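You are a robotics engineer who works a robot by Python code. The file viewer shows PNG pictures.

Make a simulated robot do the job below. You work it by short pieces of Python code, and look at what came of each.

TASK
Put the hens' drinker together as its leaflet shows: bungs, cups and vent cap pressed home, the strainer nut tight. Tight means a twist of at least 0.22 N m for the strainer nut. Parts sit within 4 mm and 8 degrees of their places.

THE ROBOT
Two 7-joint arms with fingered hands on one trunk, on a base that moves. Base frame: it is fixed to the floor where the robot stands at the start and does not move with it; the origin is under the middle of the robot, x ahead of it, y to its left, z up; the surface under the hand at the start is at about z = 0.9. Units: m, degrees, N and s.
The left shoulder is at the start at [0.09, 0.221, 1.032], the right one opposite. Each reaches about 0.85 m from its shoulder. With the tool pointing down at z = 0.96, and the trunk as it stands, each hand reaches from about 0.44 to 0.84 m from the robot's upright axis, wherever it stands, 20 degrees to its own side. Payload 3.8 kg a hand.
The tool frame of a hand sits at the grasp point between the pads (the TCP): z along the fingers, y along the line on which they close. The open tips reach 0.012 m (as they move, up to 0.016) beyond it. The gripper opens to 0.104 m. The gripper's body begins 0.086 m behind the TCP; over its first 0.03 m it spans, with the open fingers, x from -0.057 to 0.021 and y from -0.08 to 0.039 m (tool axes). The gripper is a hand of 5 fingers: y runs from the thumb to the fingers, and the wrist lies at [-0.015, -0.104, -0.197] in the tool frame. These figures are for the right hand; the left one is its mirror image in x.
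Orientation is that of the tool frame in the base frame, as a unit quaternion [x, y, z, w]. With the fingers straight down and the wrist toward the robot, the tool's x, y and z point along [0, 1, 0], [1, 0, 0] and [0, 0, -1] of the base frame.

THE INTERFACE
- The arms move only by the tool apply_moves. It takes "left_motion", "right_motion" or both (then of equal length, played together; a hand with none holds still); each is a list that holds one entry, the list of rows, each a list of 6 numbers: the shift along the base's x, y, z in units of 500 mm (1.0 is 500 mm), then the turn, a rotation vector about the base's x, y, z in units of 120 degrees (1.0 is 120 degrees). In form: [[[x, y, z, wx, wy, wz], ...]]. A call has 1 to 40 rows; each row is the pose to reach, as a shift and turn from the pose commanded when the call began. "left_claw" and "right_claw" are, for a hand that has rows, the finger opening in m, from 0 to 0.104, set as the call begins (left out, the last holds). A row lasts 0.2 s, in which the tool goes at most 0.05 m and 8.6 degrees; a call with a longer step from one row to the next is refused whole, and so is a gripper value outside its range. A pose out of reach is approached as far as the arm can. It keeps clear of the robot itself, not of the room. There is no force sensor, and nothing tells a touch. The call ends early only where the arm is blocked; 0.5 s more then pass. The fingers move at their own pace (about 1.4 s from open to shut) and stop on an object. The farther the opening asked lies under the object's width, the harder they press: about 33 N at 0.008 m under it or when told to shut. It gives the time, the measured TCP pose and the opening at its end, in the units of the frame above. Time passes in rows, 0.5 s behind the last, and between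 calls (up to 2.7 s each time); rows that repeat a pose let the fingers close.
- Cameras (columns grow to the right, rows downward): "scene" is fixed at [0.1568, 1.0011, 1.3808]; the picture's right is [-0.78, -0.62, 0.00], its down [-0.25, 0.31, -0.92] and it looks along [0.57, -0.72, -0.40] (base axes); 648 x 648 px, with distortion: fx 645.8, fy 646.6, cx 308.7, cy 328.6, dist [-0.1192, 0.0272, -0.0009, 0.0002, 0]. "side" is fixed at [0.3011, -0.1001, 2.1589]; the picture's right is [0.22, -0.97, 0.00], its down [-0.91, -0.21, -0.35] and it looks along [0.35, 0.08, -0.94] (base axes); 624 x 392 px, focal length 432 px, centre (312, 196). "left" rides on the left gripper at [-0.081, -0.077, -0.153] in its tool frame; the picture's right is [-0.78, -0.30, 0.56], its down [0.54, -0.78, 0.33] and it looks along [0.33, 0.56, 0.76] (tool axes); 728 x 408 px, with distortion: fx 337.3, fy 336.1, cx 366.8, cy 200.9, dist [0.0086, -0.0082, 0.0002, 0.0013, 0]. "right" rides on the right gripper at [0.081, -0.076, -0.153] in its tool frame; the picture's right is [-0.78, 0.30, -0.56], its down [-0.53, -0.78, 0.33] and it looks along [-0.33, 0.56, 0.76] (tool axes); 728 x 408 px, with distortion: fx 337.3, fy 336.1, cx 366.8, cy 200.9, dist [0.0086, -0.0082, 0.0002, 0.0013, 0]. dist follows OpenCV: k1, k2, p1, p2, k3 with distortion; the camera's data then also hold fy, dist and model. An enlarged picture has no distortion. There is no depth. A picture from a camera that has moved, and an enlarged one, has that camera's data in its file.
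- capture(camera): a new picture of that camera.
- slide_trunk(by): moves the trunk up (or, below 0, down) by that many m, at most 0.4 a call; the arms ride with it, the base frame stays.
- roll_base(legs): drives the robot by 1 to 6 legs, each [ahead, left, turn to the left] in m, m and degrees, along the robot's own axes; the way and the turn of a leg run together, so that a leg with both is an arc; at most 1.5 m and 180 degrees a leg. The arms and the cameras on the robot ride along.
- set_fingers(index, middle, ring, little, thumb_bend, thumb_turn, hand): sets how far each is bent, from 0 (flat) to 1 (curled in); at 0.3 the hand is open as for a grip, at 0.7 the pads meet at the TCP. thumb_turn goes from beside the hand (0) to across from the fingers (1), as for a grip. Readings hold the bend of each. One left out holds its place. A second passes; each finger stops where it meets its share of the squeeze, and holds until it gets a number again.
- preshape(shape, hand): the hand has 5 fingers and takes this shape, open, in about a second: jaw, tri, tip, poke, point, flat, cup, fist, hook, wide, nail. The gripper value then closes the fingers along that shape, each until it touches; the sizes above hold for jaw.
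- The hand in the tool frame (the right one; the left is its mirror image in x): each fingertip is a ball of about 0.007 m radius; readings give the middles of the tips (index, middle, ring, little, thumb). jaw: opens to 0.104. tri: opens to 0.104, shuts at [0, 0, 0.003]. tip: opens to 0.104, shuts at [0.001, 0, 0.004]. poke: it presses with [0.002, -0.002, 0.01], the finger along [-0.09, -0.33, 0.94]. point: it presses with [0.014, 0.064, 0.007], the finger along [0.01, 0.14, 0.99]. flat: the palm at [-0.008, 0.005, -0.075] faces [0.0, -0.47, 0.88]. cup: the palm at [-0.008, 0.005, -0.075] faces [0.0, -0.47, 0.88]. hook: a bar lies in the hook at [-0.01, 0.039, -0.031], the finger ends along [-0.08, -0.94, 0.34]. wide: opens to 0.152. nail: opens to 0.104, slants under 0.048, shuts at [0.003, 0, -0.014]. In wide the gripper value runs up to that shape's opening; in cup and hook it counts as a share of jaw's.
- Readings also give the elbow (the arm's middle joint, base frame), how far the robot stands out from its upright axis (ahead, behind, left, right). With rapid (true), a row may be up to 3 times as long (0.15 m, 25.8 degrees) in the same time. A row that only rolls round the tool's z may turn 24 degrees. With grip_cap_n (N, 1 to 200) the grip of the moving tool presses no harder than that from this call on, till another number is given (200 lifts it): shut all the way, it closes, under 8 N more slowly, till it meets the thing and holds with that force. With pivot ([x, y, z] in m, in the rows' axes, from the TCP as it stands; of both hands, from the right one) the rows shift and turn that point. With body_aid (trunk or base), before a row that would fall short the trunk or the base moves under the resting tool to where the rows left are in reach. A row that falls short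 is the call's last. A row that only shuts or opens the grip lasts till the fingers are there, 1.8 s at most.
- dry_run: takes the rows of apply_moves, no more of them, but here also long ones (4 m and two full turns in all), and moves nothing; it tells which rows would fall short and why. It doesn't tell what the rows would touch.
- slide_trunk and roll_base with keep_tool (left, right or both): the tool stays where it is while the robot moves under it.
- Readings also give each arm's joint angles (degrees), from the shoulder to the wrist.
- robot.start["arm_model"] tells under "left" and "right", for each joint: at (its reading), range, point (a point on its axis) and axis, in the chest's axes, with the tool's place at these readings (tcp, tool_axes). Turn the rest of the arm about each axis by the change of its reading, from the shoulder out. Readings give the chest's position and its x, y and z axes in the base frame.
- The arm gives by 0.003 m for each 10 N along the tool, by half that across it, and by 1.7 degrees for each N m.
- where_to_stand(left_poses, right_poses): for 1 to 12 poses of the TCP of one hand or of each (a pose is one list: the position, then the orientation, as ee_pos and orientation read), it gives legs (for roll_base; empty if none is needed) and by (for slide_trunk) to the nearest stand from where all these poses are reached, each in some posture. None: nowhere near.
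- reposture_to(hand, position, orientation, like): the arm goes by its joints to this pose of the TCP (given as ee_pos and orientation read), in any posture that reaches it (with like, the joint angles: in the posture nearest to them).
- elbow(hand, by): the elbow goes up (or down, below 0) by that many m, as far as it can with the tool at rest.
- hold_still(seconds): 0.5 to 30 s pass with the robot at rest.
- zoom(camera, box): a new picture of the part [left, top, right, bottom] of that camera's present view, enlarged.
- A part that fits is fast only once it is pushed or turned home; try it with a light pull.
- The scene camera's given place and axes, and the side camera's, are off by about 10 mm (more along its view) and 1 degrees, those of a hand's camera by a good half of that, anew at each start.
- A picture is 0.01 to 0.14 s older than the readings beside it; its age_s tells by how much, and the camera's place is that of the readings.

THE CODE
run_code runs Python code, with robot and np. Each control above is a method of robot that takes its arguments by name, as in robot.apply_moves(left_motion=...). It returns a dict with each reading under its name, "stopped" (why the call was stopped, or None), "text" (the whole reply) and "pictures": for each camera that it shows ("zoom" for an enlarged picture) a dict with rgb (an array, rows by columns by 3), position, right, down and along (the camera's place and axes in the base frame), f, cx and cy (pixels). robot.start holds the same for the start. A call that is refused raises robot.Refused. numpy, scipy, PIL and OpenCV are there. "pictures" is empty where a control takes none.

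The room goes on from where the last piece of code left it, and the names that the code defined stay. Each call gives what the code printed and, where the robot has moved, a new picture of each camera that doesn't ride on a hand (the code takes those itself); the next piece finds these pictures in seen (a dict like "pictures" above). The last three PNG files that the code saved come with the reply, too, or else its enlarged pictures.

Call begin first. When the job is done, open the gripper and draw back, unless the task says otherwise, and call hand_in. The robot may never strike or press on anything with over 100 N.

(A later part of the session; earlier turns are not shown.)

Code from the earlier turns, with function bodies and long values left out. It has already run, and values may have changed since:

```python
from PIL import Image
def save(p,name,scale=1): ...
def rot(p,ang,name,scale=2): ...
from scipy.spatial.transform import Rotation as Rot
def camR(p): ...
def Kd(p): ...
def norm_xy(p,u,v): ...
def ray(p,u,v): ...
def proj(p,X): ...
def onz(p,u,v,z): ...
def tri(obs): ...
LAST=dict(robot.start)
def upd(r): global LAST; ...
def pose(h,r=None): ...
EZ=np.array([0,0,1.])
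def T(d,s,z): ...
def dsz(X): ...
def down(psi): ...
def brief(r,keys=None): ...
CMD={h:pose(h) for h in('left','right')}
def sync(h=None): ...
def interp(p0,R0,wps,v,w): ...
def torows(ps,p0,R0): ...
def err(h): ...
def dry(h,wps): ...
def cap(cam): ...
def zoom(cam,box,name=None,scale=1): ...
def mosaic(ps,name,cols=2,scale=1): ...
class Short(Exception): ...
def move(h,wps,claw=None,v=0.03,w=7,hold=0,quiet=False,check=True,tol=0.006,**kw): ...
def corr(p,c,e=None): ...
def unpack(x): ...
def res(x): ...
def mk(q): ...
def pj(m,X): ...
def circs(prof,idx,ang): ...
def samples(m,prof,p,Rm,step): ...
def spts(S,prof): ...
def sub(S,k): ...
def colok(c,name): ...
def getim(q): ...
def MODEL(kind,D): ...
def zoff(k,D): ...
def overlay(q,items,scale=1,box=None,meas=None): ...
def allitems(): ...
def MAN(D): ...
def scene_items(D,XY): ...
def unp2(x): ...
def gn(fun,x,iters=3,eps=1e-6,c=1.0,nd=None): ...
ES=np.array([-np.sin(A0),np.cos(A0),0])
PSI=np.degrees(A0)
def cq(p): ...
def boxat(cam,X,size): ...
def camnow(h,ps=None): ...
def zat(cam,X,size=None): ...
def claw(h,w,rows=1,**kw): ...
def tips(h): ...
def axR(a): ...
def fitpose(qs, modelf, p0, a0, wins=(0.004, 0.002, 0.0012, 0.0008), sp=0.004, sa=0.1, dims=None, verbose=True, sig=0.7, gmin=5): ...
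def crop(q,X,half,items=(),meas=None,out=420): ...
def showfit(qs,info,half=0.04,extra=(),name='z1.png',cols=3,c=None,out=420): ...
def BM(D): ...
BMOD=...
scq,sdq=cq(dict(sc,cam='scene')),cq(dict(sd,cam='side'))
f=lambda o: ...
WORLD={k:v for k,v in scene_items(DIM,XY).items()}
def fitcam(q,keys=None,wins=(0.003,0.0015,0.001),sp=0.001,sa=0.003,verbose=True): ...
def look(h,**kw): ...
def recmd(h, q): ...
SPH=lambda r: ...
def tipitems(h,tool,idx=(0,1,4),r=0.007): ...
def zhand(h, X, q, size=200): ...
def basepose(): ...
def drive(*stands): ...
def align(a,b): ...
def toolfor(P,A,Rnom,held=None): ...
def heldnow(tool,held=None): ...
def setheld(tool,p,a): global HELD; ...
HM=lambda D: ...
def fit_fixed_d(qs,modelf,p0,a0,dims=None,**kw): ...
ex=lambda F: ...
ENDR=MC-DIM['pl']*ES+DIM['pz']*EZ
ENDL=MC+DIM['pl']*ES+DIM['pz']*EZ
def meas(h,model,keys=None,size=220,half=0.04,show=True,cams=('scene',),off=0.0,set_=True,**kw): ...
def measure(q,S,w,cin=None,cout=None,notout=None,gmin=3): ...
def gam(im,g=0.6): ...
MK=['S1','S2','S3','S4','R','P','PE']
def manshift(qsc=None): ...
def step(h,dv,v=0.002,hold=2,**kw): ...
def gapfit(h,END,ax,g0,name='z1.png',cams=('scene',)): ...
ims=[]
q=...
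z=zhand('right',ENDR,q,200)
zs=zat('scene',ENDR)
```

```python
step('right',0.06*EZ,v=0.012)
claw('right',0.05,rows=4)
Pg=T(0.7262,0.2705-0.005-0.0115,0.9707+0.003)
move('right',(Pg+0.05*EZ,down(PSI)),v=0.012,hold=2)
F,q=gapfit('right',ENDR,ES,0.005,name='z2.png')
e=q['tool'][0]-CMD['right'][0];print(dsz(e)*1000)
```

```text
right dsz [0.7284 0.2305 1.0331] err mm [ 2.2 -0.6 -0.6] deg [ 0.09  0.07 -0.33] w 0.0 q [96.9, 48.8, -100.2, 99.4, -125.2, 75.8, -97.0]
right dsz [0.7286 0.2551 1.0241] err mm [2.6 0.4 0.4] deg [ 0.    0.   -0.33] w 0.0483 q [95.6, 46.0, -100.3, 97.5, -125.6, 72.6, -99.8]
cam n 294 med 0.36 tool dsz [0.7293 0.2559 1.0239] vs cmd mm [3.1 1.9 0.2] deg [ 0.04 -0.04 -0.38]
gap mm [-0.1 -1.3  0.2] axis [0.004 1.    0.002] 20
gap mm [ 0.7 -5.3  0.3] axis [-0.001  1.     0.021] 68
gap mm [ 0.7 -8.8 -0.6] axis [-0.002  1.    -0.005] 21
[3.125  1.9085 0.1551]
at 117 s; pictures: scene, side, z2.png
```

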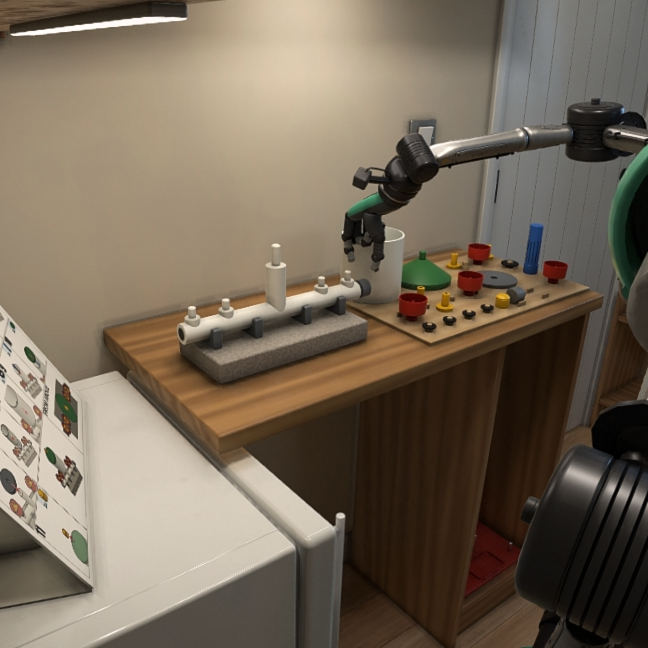

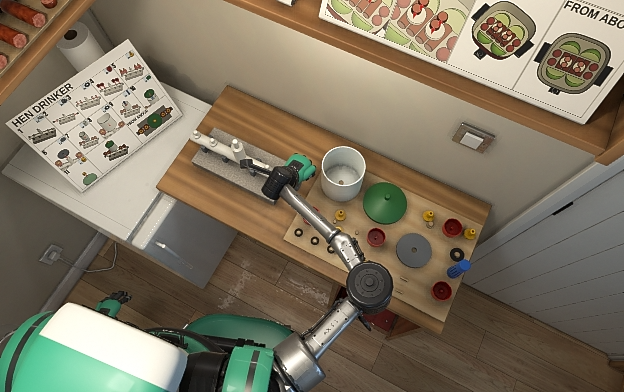

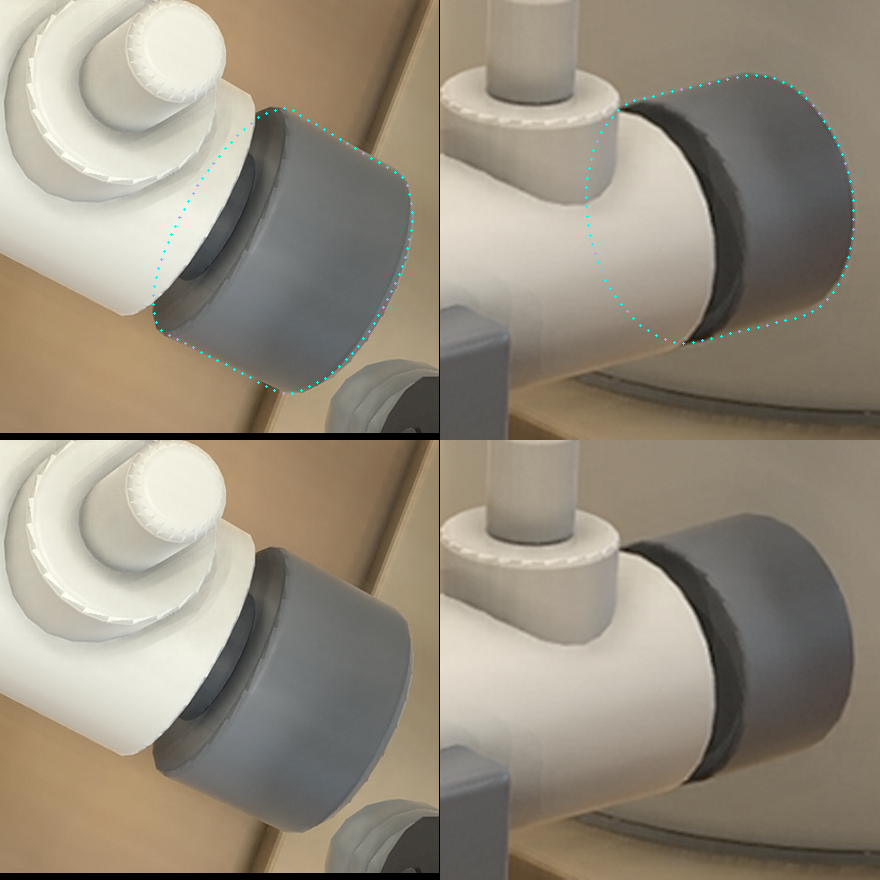

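```python
recmd('right',q)
Ft=fitpose([zat('scene',WORLD['T'][1]+0.07*EZ,150),zat('side',WORLD['T'][1]+0.07*EZ,130)],WORLD['T'][0],WORLD['T'][1],EZ,sa=0.001,wins=(0.002,0.001));print('tank shift',dsz(Ft[0]-WORLD['T'][1])*1000)
move('right',(Pg,down(PSI)),v=0.008,hold=3);q=look('right')
claw('right',0.0,rows=6,grip_cap_n=33);print(LAST['right_gripper_width'],tips('right')[[0,4]].ravel()*1000)
ims=[]
def snap(h,X,half=0.03,out=380):
    q=look(h,sp=0.002);z=zhand(h,X,q,200);return gam(crop(z,X,half,out=out),0.7)
ims.append(snap('right',ENDR-0.008*ES))
for i in range(3):
    step('right',0.003*ES,tol=0.012);ims.append(snap('right',ENDR-0.008*ES));print(tips('right')[[0,4]].ravel()*1000,'block',manshift())
mosaic(ims,'z1.png',cols=4)
```

```text
fit dsz [0.8194 0.1448 0.9088] axis [0.     0.0001 1.    ] n [29, 47] med 0.39 sd mm [0.2  0.2  0.27] deg [0.1 0.1] {}
tank shift [-0.1725 -0.0631 -0.3305]
right dsz [0.7252 0.2529 0.9741] err mm [-1.2 -0.8  0.4] deg [-0.07  0.09  0.08] w 0.0483 q [91.0, 45.4, -102.5, 96.4, -130.4, 68.4, -96.7]
cam n 307 med 0.39 tool dsz [0.7247 0.2548 0.9726] vs cmd mm [-1.5  0.8 -1.1] deg [-0.06  0.07  0.13]
0.0246 [  0.4  20.    4.    0.3 -20.4   1.8]
cam n 316 med 0.39 tool dsz [0.7247 0.2548 0.9724] vs cmd mm [-1.5  0.8 -1.3] deg [-0.05  0.07  0.16]
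right dsz [0.7261 0.2549 0.9733] err mm [-0.6 -2.  -0.4] deg [-0.14  0.18 -0.08] w 0.0246 q [90.9, 45.0, -102.4, 96.1, -130.4, 68.7, -96.6]
cam n 311 med 0.37 tool dsz [0.7267 0.2556 0.9723] vs cmd mm [ 0.5 -1.4 -1.4] deg [-0.14  0.18 -0.1 ]
[  0.4  20.    4.   -1.9 -19.8   2. ] block [ 0.1219 -0.1736]
right dsz [0.7263 0.2553 0.9735] err mm [-1.1 -4.6 -0.2] deg [-0.3   0.2  -0.08] w 0.0246 q [90.9, 44.7, -102.4, 95.9, -130.3, 68.9, -96.6]
cam n 309 med 0.35 tool dsz [0.7265 0.256  0.9737] vs cmd mm [ 0.3 -4.   0. ] deg [-0.38  0.11 -0.02]
[  0.   20.7   2.2  -1.9 -19.8   2. ] block [ 0.1087 -0.17  ]
right dsz [0.7263 0.2565 0.9726] err mm [-1.6 -6.3 -1.1] deg [-0.46  0.22 -0.24] w 0.0246 q [90.9, 44.1, -102.4, 95.4, -130.4, 69.2, -96.4]
cam n 306 med 0.36 tool dsz [0.7256 0.2568 0.9718] vs cmd mm [-0.6 -6.2 -1.9] deg [-0.5   0.14 -0.31]
[ -0.2  21.4   3.   -3.3 -20.5   1.2] block [ 0.0998 -0.1561]
at 124 s; pictures: scene, side, z1.png
```

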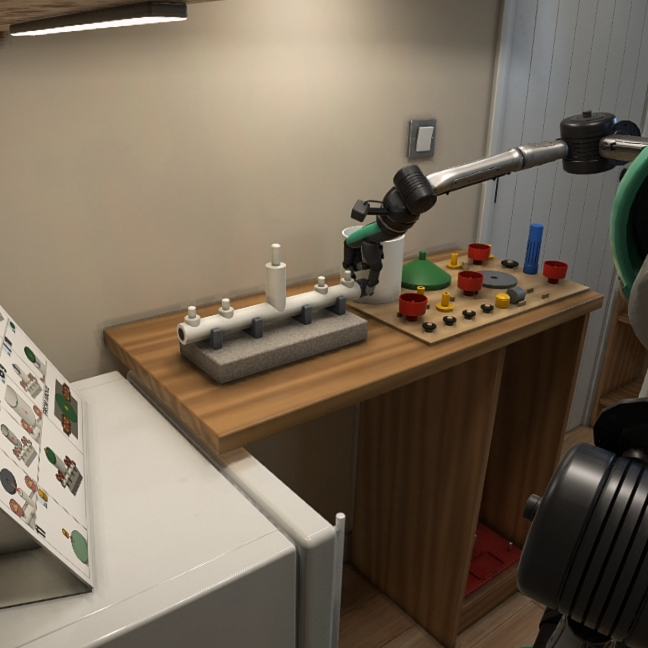

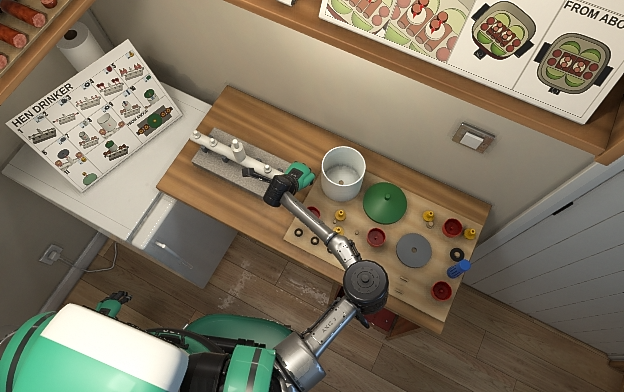

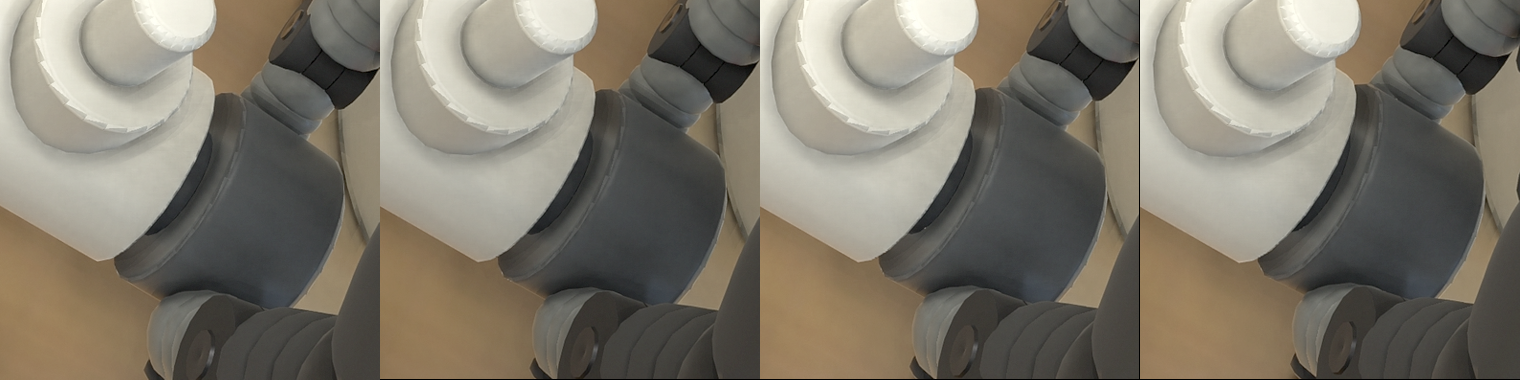

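```python
print(LAST['chest position'],LAST['chest axes'],LAST['robot x, y, heading'])
step('right',-0.006*ES,tol=0.012)
print(LAST['chest position'],LAST['chest axes'],LAST['robot x, y, heading'])
a=zoom('side',[110,85,214,150]);
im=Image.fromarray(a['rgb']).resize((624*4,392*4),Image.LANCZOS).rotate(-37,resample=Image.BICUBIC,center=(1060,860)).crop((400,560,1760,1200));im.save('z1.png')
b=zoom('scene',[0,360,108,468]);Image.fromarray(b['rgb']).rotate(-75,expand=True,resample=Image.BICUBIC).save('z2.png')
b=zoom('scene',[0,400,108,508]);Image.fromarray(b['rgb']).rotate(-75,expand=True,resample=Image.BICUBIC).save('z3.png')
```

```text
[0.1598, 0.1988, 1.2609] [[0.995, 0.0905, -0.0415], [-0.0905, 0.9959, 0.0016], [0.0415, 0.0022, 0.9991]] [0.1784, 0.2045, 5.1]
right dsz [0.7267 0.2556 0.9733] err mm [ 0.1 -1.5 -0.4] deg [-0.39  0.13  0.08] w 0.0245 q [90.9, 44.9, -102.4, 96.0, -130.4, 68.6, -96.8]
[0.1597, 0.2016, 1.2619] [[0.995, 0.0911, -0.0419], [-0.0912, 0.9958, 0.0005], [0.0418, 0.0033, 0.9991]] [0.1784, 0.2047, 5.1]
at 125 s; pictures: scene, side, z1.png, z2.png, z3.png
```

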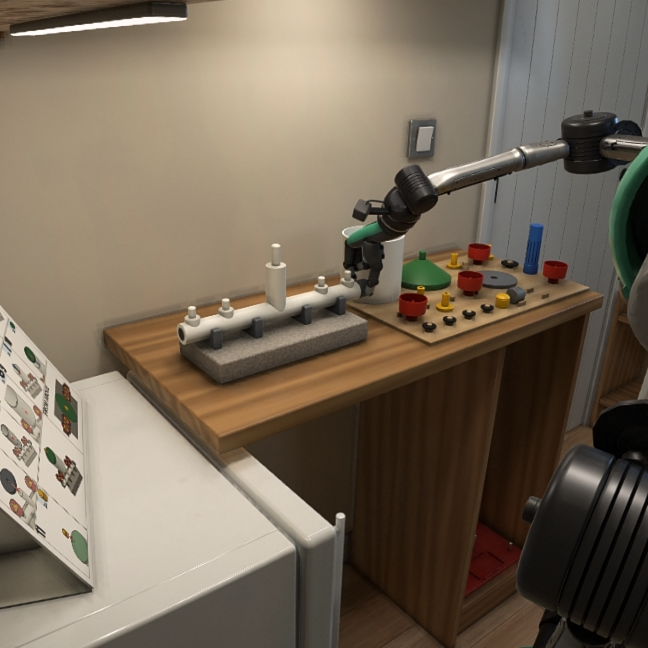

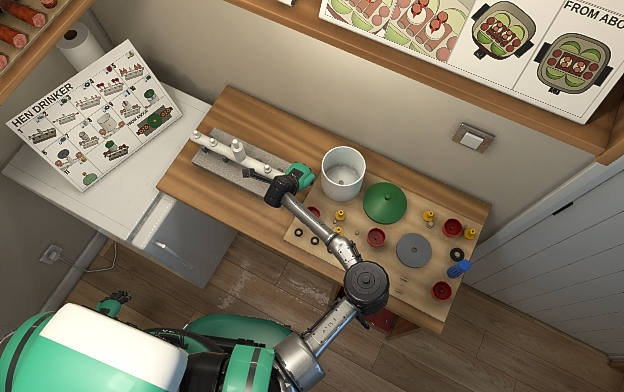

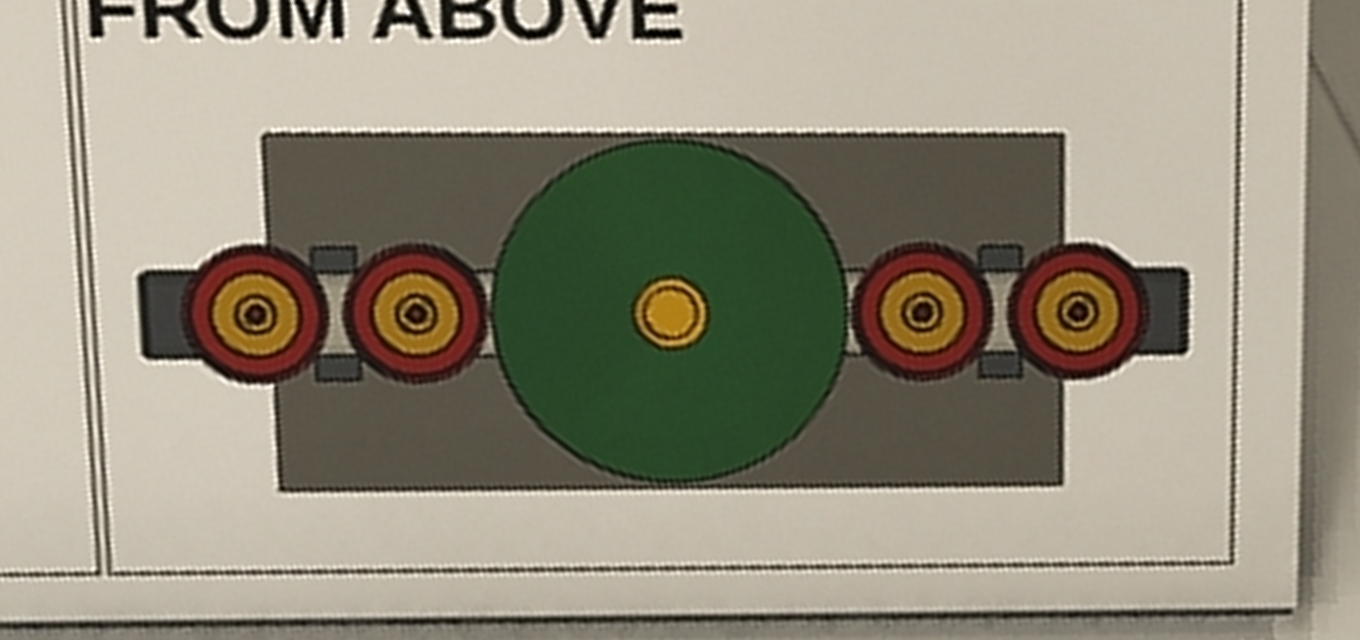

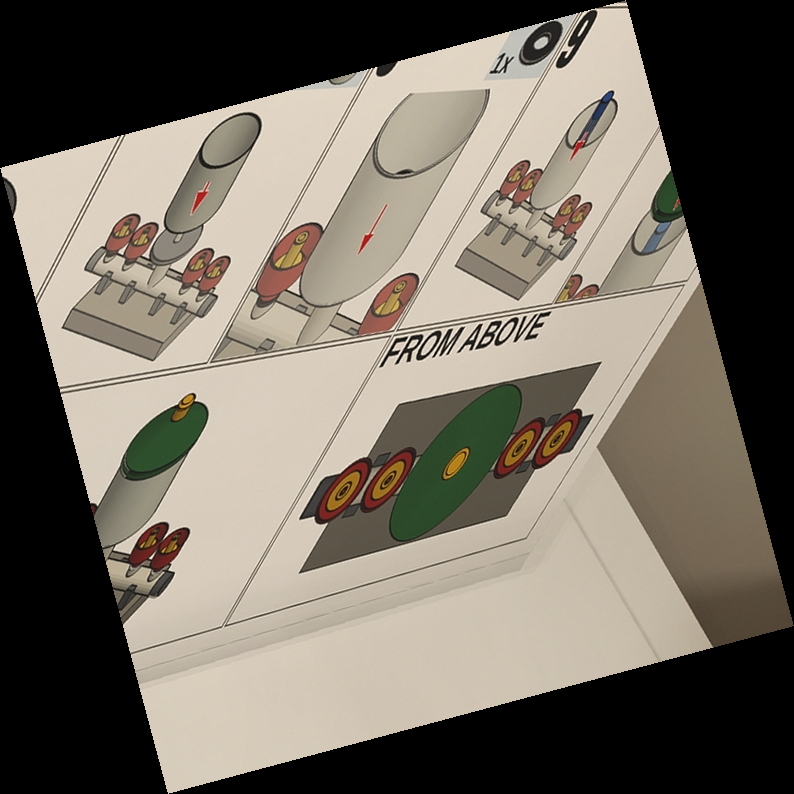

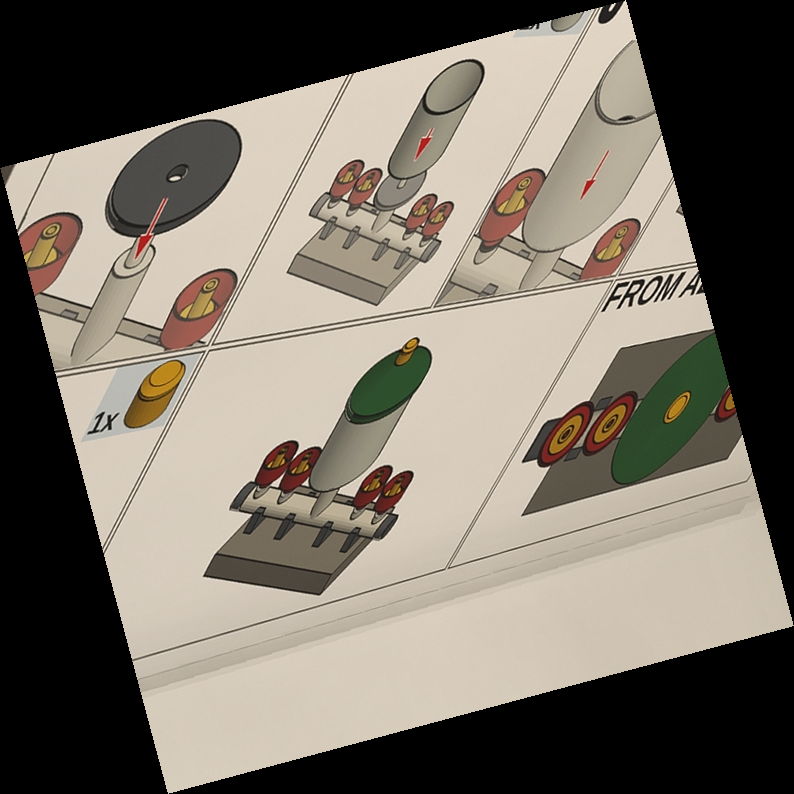

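```python
ims=[]
for ds in(0.008,0.003,0.003):
    step('right',ds*ES,tol=0.016);ims.append(snap('right',ENDR-0.008*ES));b=manshift();print(tips('right')[[0,4]].ravel()*1000,'block',b,LAST['chest position'])
    if np.abs(b).max()>1: break
mosaic(ims,'z1.png',cols=4)
```

```text
right dsz [0.7268 0.2596 0.9737] err mm [-0.8 -5.4  0. ] deg [-0.46  0.22 -0.17] w 0.0245 q [90.7, 43.4, -103.0, 94.8, -130.3, 68.5, -96.2]
cam n 295 med 0.33 tool dsz [0.7274 0.2593 0.9739] vs cmd mm [ 1.2 -5.7  0.2] deg [-0.47  0.1  -0.18]
[ -0.3  21.    3.   -1.3 -19.8   1.4] block [ 0.0896 -0.1495] [0.1592, 0.2004, 1.2654]
right dsz [0.7262 0.26   0.9722] err mm [-2.1 -7.7 -1.5] deg [-0.46  0.22 -0.33] w 0.0245 q [90.6, 43.1, -103.0, 94.5, -130.4, 68.7, -95.9]
cam n 301 med 0.37 tool dsz [0.7259 0.2609 0.9715] vs cmd mm [-0.3 -7.1 -2.2] deg [-0.45  0.1  -0.27]
[ -0.3  21.    3.   -1.3 -19.8   1.4] block [ 0.0802 -0.1795] [0.1589, 0.1999, 1.2654]
right dsz [0.7262 0.2605 0.9721] err mm [ -2.7 -10.1  -1.6] deg [-0.62  0.25 -0.4 ] w 0.0245 q [90.6, 42.8, -103.0, 94.3, -130.4, 69.0, -95.8]
cam n 303 med 0.35 tool dsz [0.7278 0.2596 0.9707] vs cmd mm [  1.6 -11.4  -3. ] deg [-0.57  0.12 -0.44]
[ -0.3  21.    3.   -1.7 -20.6   2.4] block [ 0.0809 -0.1549] [0.1582, 0.1995, 1.2658]
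at 129 s; pictures: scene, side, z1.png
```

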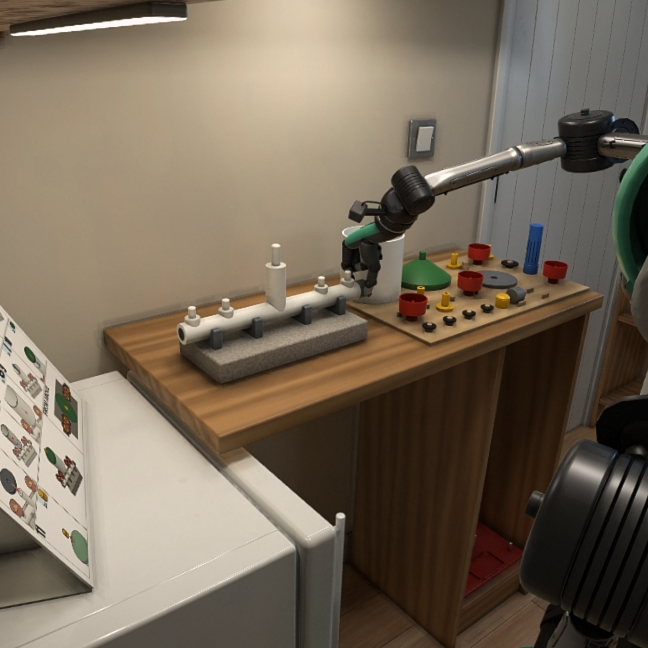

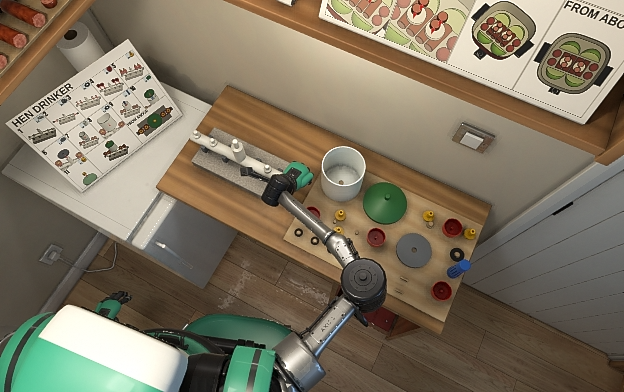

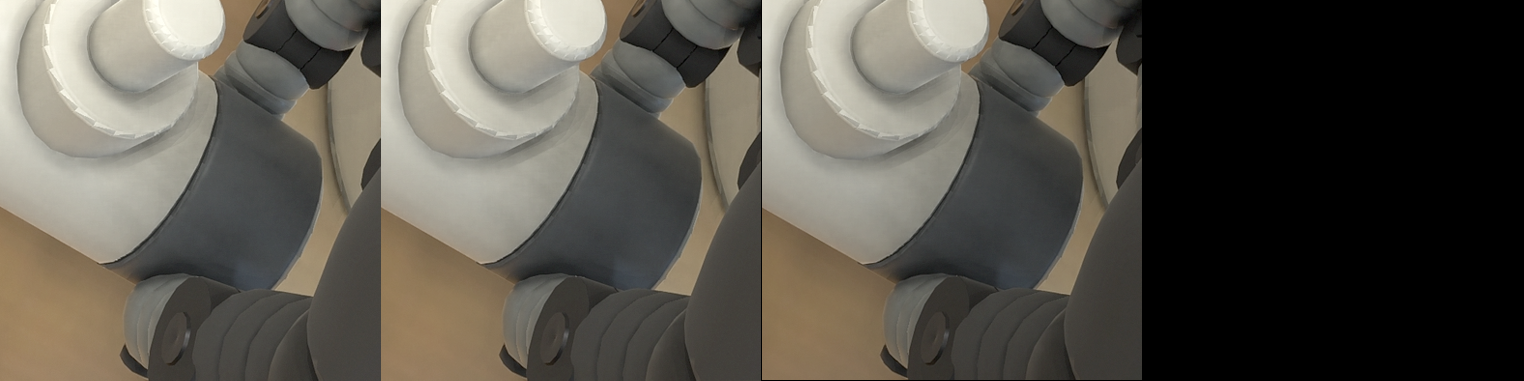

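```python
step('right',-0.0105*ES,tol=0.012,v=0.003)
step('right',-0.003*ES,tol=0.012);a=snap('right',ENDR-0.008*ES)
step('right',0.0025*ES,tol=0.012)
claw('right',0.05,rows=4)
step('right',0.06*EZ,v=0.012)
F,q=gapfit('right',ENDR,ES,0.0,name='z2.png');save({'rgb':a},'z1.png')
WORLD['B2']=(BMOD[:1],ENDR,axR(ES))
step('right',0.12*EZ,v=0.03)
```

```text
right dsz [0.7257 0.2585 0.9737] err mm [-1.  -1.8  0. ] deg [-0.14  0.18  0.33] w 0.0245 q [90.6, 44.1, -103.0, 95.3, -130.5, 68.1, -96.3]
right dsz [0.7259 0.2573 0.9725] err mm [-0.3 -0.1 -1.2] deg [-0.07  0.09  0.66] w 0.0244 q [90.6, 44.5, -103.0, 95.6, -130.5, 67.8, -96.6]
cam n 309 med 0.37 tool dsz [0.7264 0.2581 0.9718] vs cmd mm [ 0.2  0.6 -1.9] deg [0.02 0.1  0.76]
right dsz [0.7258 0.2576 0.9725] err mm [-1.  -2.2 -1.2] deg [-0.14  0.18  0.33] w 0.0244 q [90.6, 44.2, -102.9, 95.3, -130.5, 68.0, -96.5]
right dsz [0.7243 0.2596 1.0337] err mm [-2.   0.1  0. ] deg [-0.07  0.09  0.08] w 0.0493 q [95.7, 45.6, -99.6, 97.7, -125.2, 73.3, -100.2]
cam n 288 med 0.35 tool dsz [0.7259 0.2597 1.0336] vs cmd mm [-0.3 -0.3 -0.1] deg [0.01 0.01 0.11]
gap mm [-0.7  3.6 -0.5] axis [-0.006  1.    -0.001] 13
gap mm [ 0.4 -1.2 -0.2] axis [0.002 1.    0.011] 60
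gap mm [ 0.4 -1.2 -0.3] axis [-0.007  1.     0.004] 63
right dsz [0.7255 0.2595 1.1538] err mm [-0.8 -0.3  0.1] deg [-0.07  0.09  0.08] w 0.0493 q [105.3, 45.0, -92.6, 95.4, -115.0, 83.4, -108.9]
at 137 s; pictures: scene, side, z2.png, z1.png
```

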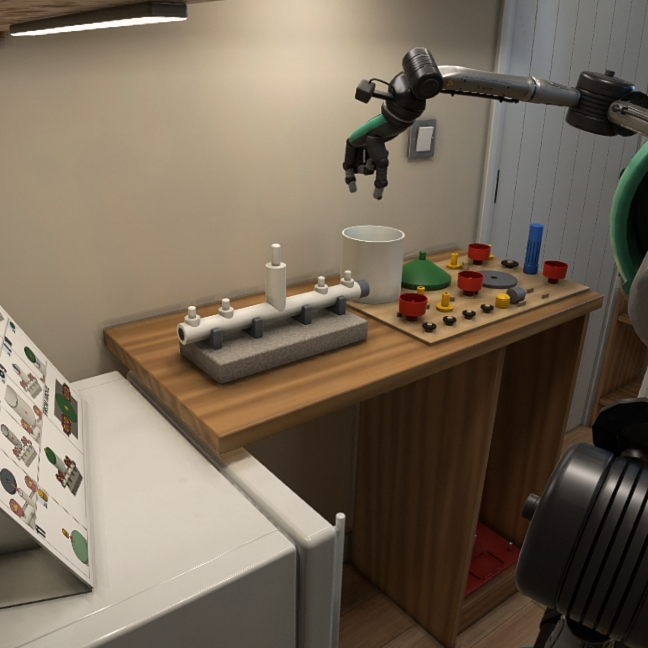

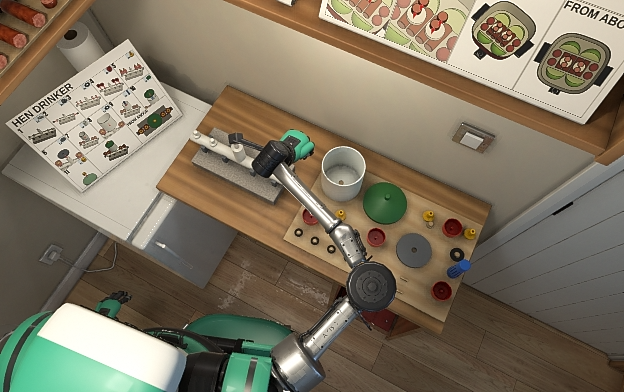

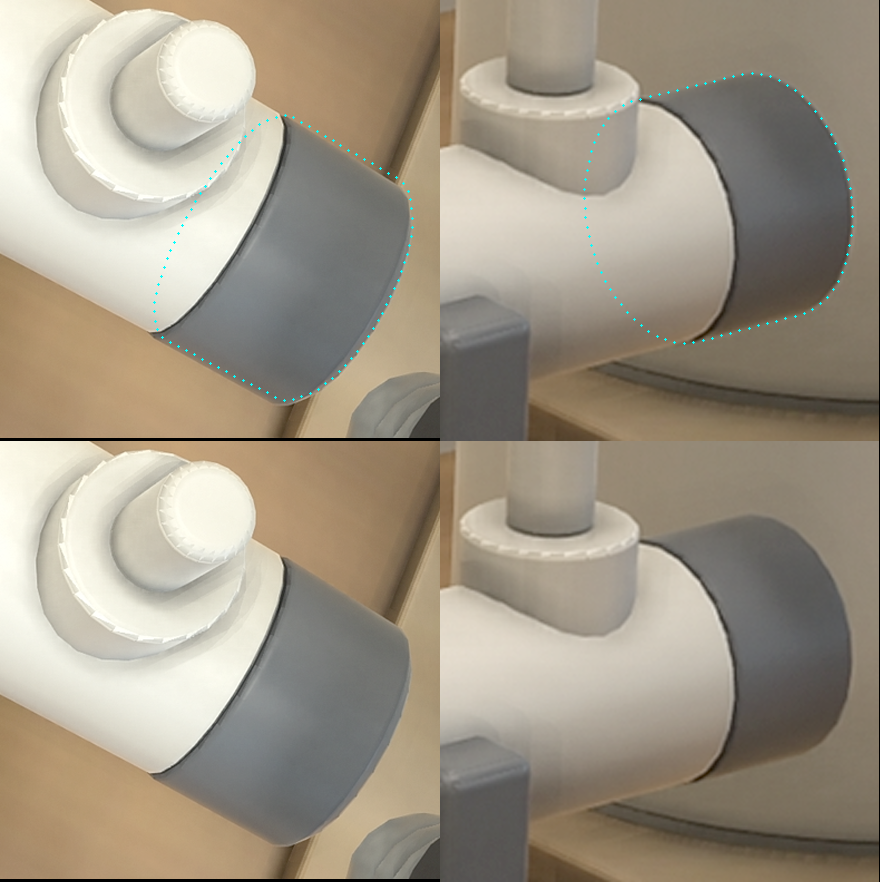

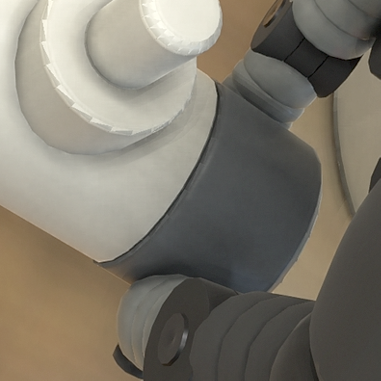

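```python
BMOD=[([(.0155,-.022),(.017,-.0205),(.017,-.001),(.016,0)],'grey',None,'grey'),([(.0095,0),(.0095,.012),(.0075,.014)],'grey',None,'grey')]
BMOD2=[(BMOD[0][0],'grey',None,None),(BMOD[1][0],'grey',None,None)]
WORLD['B2']=(BMOD[:1],ENDR,axR(ES));WORLD['B1']=(BMOD,T(0.6118,-0.0786,0.9255),axR(-ES))
def fused(h,q):
    # mean of the camera's fit and the reading
    p,R=pose(h);return (q['tool'][0]+p)/2,q['tool'][1]
def settle(h,**kw):
    q=look(h,**kw);CMD[h]=q['tool'];return q
pB1=T(0.6118,-0.0668,0.9292)
move('right',[(T(0.62,0.1,1.15),down(PSI)),(pB1+0.14*EZ,down(PSI)),(pB1+0.035*EZ,down(PSI))],claw=0.05,hold=3);q=settle('right')
move('right',(pB1,down(PSI)),v=0.008,hold=3);q=look('right')
za=zat('scene',pB1)
claw('right',0.0,rows=6,grip_cap_n=30);print(LAST['right_gripper_width'],tips('right')[[0,4]].ravel()*1000)
step('right',0.05*EZ,v=0.008)
del WORLD['B1']
HELD=dict(p=np.array([-0.0118,0,0.0037]),a=np.array([-1.,0,0]))
F,q,qs=meas('right',BMOD2,cams=('scene','side'),wins=(0.003,0.0015,0.001,0.0007),sp=0.003,sa=0.08)
```

```text
right dsz [ 0.6115 -0.0649  0.9652] err mm [0.2 1.9 1. ] deg [-0.09 -0.07  0.08] w 0.0493 q [95.9, 112.3, -110.2, 127.6, -129.9, 49.9, -130.1]
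cam n 451 med 0.33 tool dsz [ 0.6104 -0.0645  0.9659] vs cmd mm [-1.4  2.3  1.7] deg [ 0.02 -0.08  0.1 ]
right dsz [ 0.6115 -0.0694  0.9276] err mm [-0.9 -2.5 -1.6] deg [-0.07  0.09  0.08] w 0.0493 q [93.5, 109.6, -115.0, 124.3, -136.0, 44.2, -124.9]
cam n 405 med 0.36 tool dsz [ 0.6103 -0.0701  0.927 ] vs cmd mm [-1.5 -3.3 -2.2] deg [-0.04  0.1   0.12]
0.0234 [ -0.3  20.7   4.6  -0.3 -20.3   1.6]
right dsz [ 0.612  -0.0679  0.9775] err mm [-0.1 -1.1 -1.7] deg [-0.07  0.09  0.08] w 0.0234 q [95.3, 113.0, -107.2, 127.9, -127.1, 51.2, -132.0]
cam n 413 med 0.28 tool dsz [ 0.6116 -0.0681  0.9776] vs cmd mm [-0.2 -1.3 -1.6] deg [-0.06  0.05 -0.02]
fit dsz [ 0.6125 -0.0776  0.9751] axis [-0.0155 -0.9999  0.0003] n [64, 65, 29] med 0.75 sd mm [0.1  0.15 0.15] deg [0.5 0.5] {}
in hand mm [-9.5  0.9  2.5] [-1.    -0.015  0.001]
at 147 s; pictures: scene, side, z1.png
```

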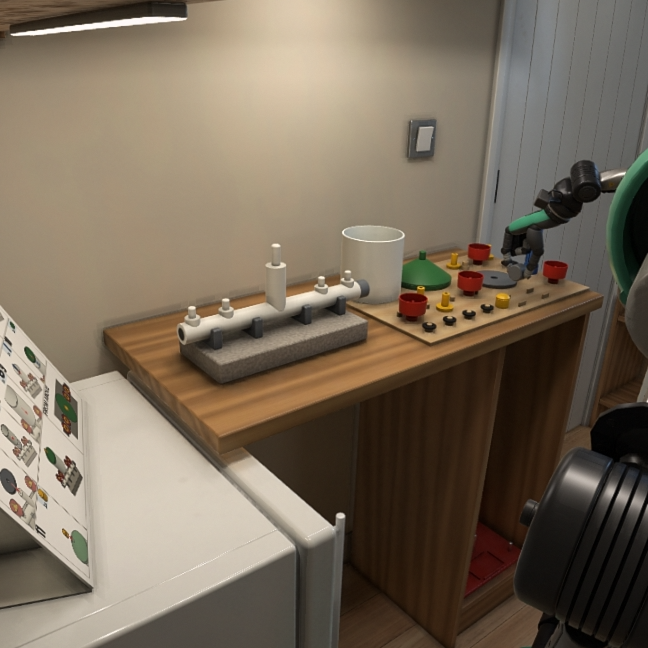

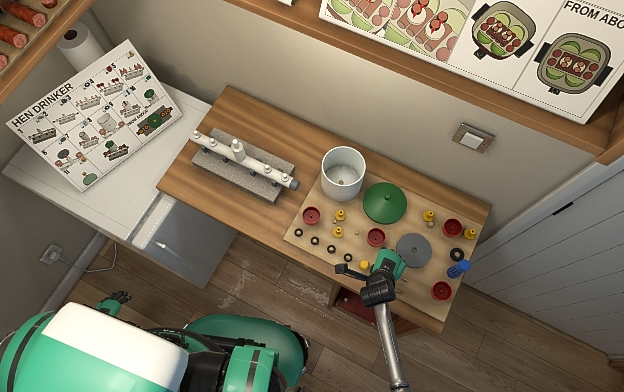

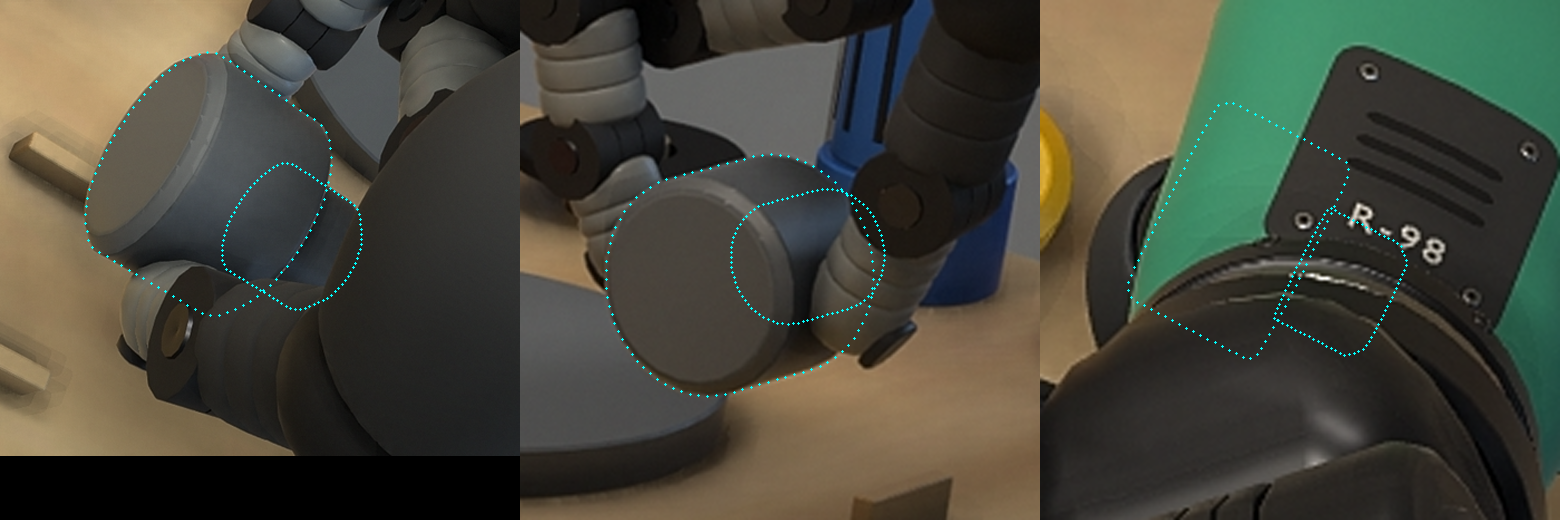

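```python
move('right',[(T(0.612,-0.066,1.15),down(PSI)),(T(0.66,0.2,1.16),down(PSI))])
r=drive((0.10,0.37,30))
Rl=Rot.from_rotvec(np.radians(-20)*ES)*down(PSI);print(dsz(Rl.apply([0,0,-1])))
tp=toolfor(ENDL+0.04*ES,-ES,Rl)
move('right',[(T(0.70,0.5,1.17),down(PSI)),(tp[0]+0.15*EZ,tp[1]),(tp[0]+0.03*EZ,tp[1])],hold=2)
move('right',tp,v=0.006,hold=3)
F,q,qs=meas('right',BMOD2,wins=(0.003,0.0015,0.001,0.0007),sp=0.003,sa=0.06,half=0.06)
print('offset',dsz(F[0]-ENDL)*1000)
```

```text
right dsz [0.661  0.2002 1.1589] err mm [ 1.  -0.  -1.1] deg [-0.21  0.27  0.24] w 0.0229 q [101.9, 60.0, -83.8, 115.9, -115.2, 91.3, -106.8]
base d,s [0.0992 0.3671] rel 29.9 right [0.6393 0.419  1.1599] left [0.0564 0.7621 0.6203]
[-0.342   0.      0.9397]
right dsz [0.7273 0.6702 1.0022] err mm [ 2.2 -3.  -0.5] deg [ 0.15 -0.07  0.27] w 0.0231 q [86.9, 3.5, -102.7, 53.3, -145.8, 73.6, -84.3]
right dsz [0.7257 0.6689 0.9724] err mm [ 0.3 -3.9 -0.3] deg [ 0.15 -0.07  0.27] w 0.0231 q [84.1, 1.7, -104.1, 49.7, -147.0, 71.1, -82.7]
cam n 86 med 0.98 tool dsz [0.7258 0.6687 0.9726] vs cmd mm [ 1.5 -3.9 -0. ] deg [ 0.17 -0.04  0.29]
fit dsz [0.7292 0.6596 0.9697] axis [ 0.0316 -0.9985 -0.0444] n [113, 93] med 1.05 sd mm [0.25 0.21 0.2 ] deg [0.4 0.4] {}
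in hand mm [-9.1  2.   3.8] [-0.999 -0.005  0.049]
offset [ 2.9816 36.5234 -0.9932]
at 157 s; pictures: scene, side, z1.png
```

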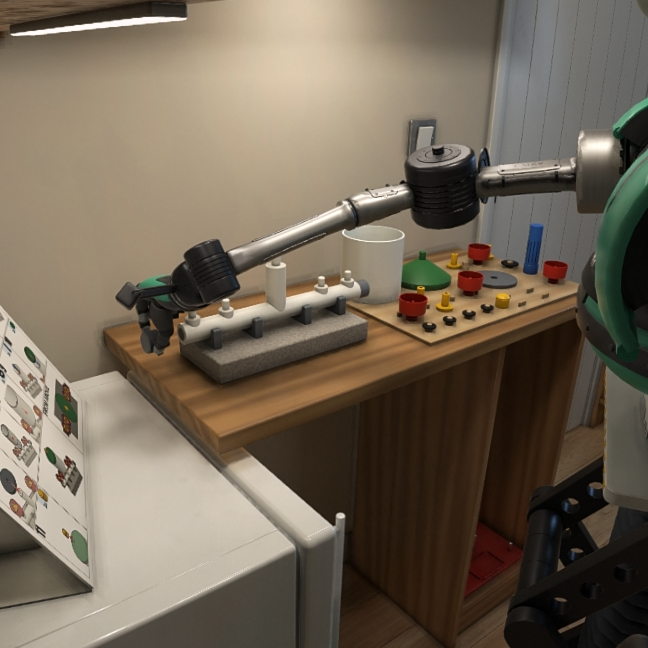

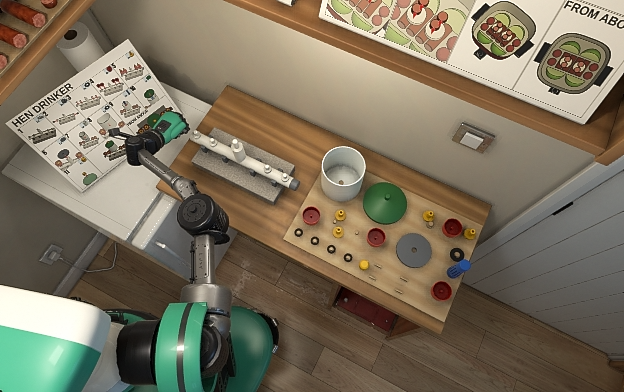

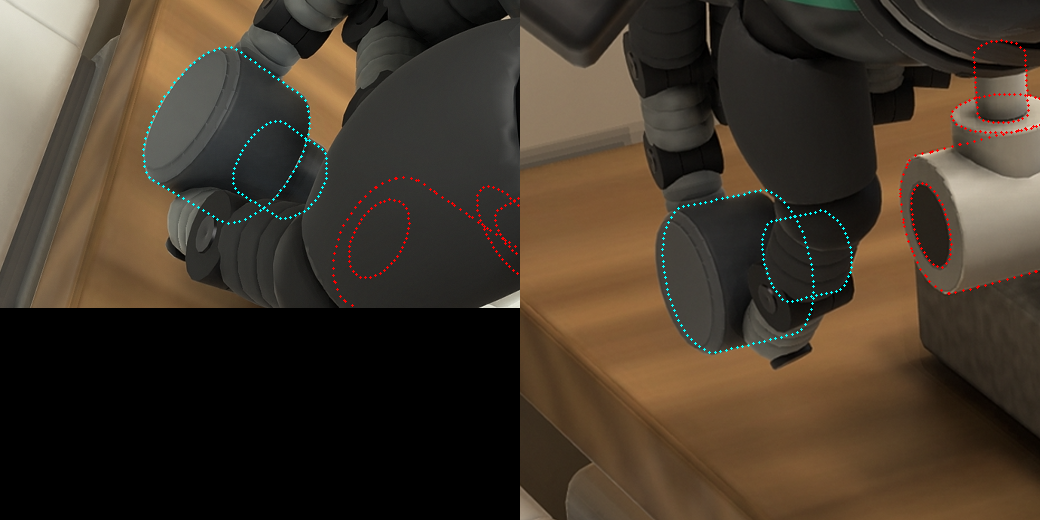

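```python
H0=dict(p=np.array([-0.0095,0.0009,0.0025]),a=np.array([-1,-0.015,0.001]));H0['a']/=np.linalg.norm(H0['a'])
HELD=dict(H0);sync('right')
BMOD3=[(BMOD[0][0],'grey',None,'grey'),([(.0155,-.022)],'grey',None,None)]
def meas2(h,model,model2=None,size=220,half=0.04,off=0.0,show=True,name='z1.png',wins=(0.003,0.0015,0.001,0.0007),cams=('scene',),spin=0.0006):
    # in-hand pose from the hand camera (tight prior), then the shift of the whole from the fixed cameras
    tool=pose(h);p,a=heldnow(tool);zh=cq(zoom(h,boxat(h,p+off*a,size)));
    F1=fitpose([zh],model2 or model,p,a,wins=(0.002,0.001,0.0007),sp=spin,sa=0.03)
    print('in hand',(tool[1].inv().apply(F1[0]-tool[0])*1000).round(1),tool[1].inv().apply(F1[1]).round(3))
    zs=[zat(c,p+off*a) for c in cams]
    F2=fitpose(zs,model,F1[0],F1[1],wins=wins,sp=0.001,sa=0.01)
    if show: mosaic([gam(i,0.7) for i in showfit([zh],F1[2],half,name=None,c=F1[0]+off*F1[1],out=480)+showfit(zs,F2[2],half,[WORLD[k]+((255,0,0),) for k in MK],name=None,c=F2[0]+off*F2[1],out=480)],name,cols=3)
    return F1,F2
F1,F2=meas2('right',BMOD3,BMOD2,half=0.055,cams=('scene',))
print('offset',dsz(F1[0]-ENDL)*1000,dsz(F2[0]-ENDL)*1000)
save({'rgb':gam(zat('side',ENDL+0.03*ES)['rgb'],0.7)},'z2.png')
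```

```text
fit dsz [0.7279 0.6603 0.9706] axis [ 0.0185 -0.9997 -0.0151] n [101] med 0.61 sd mm [0.28 0.26 0.29] deg [0.5 0.4] {}
in hand [-8.6  1.3  2.4] [-1.    -0.006  0.017]
fit dsz [0.7287 0.6616 0.9703] axis [ 0.0109 -0.9999 -0.0077] n [145] med 0.59 sd mm [0.72 0.53 0.41] deg [0.3 0.3] {}
offset [ 1.7481 37.2083 -0.0729] [ 2.4947 38.4869 -0.3892]
at 157 s; pictures: z1.png, z2.png
```

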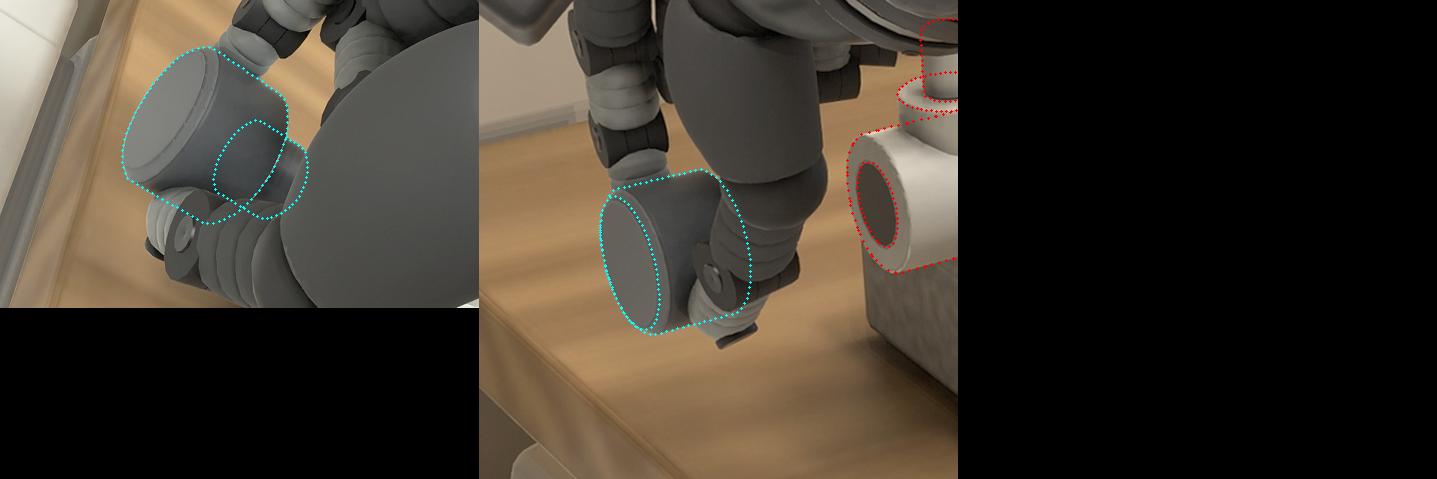

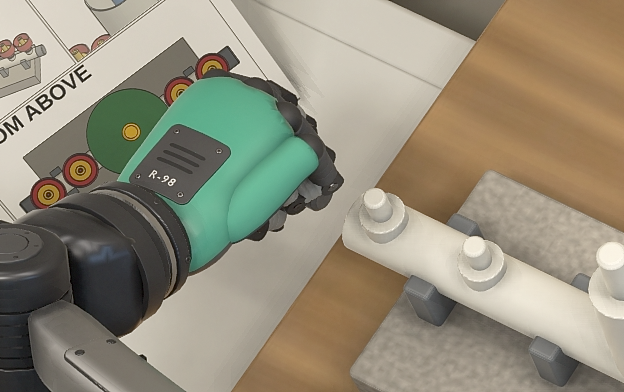

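```python
HELD=dict(p=np.array([-0.009,0.0013,0.0024]),a=np.array([-1,-0.006,0.012]));HELD['a']/=np.linalg.norm(HELD['a'])
for ang in(35,42,50):
    R_=Rot.from_rotvec(np.radians(-ang)*ES)*down(PSI)
    print(ang,dry('right',[toolfor(ENDL+0.038*ES,-ES,R_),toolfor(ENDL-0.01*ES,-ES,R_)]).split('\n')[0])
print('leaflet',dsz(onz(sdq,85,192,0.85)),dsz(onz(sdq,184,115,0.85)),f([(scq,90,588),(sdq,85,192)]))
print(LAST['right_elbow'],dsz(LAST['right_elbow']))
```

```text
35 every row is in reach
42 every row is in reach
50 every row is in reach
leaflet [0.4258 0.8878 0.85  ] [0.8211 0.761  0.85  ] (array([0.4272, 0.8918, 0.8464]), array([0.0016, 0.0016]))
[0.5459, 0.2156, 1.2136] [0.4713 0.3498 1.2136]
at 157 s; pictures: scene, side
```

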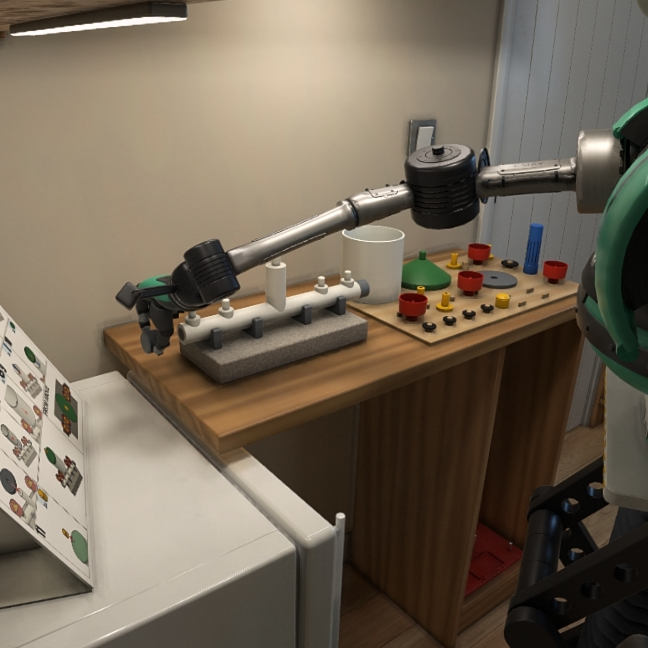

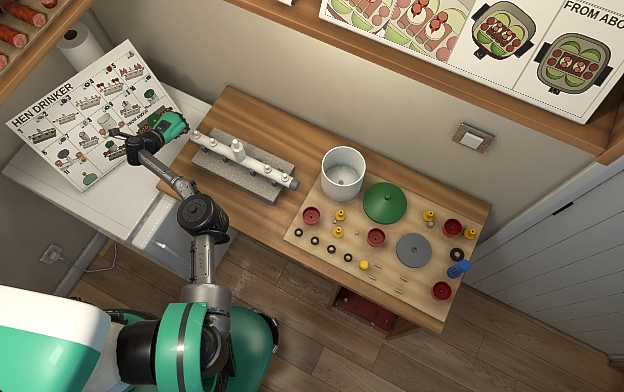

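```python
Rl=Rot.from_rotvec(np.radians(-48)*ES)*down(PSI)
move('right',toolfor(ENDL+0.038*ES,-ES,Rl),w=3,hold=3)
move('right',toolfor(ENDL+0.026*ES,-ES,Rl),v=0.003,hold=3)
F1,F2=meas2('right',BMOD3,BMOD2,half=0.055,cams=('scene',))
print('offset',dsz(F1[0]-ENDL)*1000,dsz(F2[0]-ENDL)*1000)
zs=zat('side',ENDL+0.03*ES)
save({'rgb':gam(overlay(zs,[(BMOD,F2[0],F2[2]['R'])],1.5),0.7)},'z2.png')
```

```text
right dsz [0.7238 0.6704 0.9715] err mm [0.2 0.2 0.3] deg [ 0.07  0.14 -0.19] w 0.0231 q [80.3, -7.2, -123.1, 45.1, -165.0, 80.8, -60.5]
right dsz [0.722  0.6582 0.9712] err mm [-1.6  0.5 -0. ] deg [ 0.07  0.14 -0.19] w 0.023 q [81.8, -4.3, -123.6, 50.9, -165.0, 83.0, -59.1]
fit dsz [0.7247 0.6503 0.9699] axis [ 0.0302 -0.9993  0.0236] n [63] med 1.25 sd mm [0.41 0.33 0.17] deg [0.8 0.6] {}
in hand [-7.9  0.9  3. ] [-0.999  0.034  0.021]
fit dsz [0.7251 0.6515 0.9701] axis [ 0.0336 -0.9992  0.0209] n [127] med 0.84 sd mm [0.72 0.54 0.41] deg [0.3 0.3] {}
offset [-1.5042 27.2352 -0.7636] [-1.1001 28.3673 -0.6072]
at 162 s; pictures: scene, side, z1.png, z2.png
```

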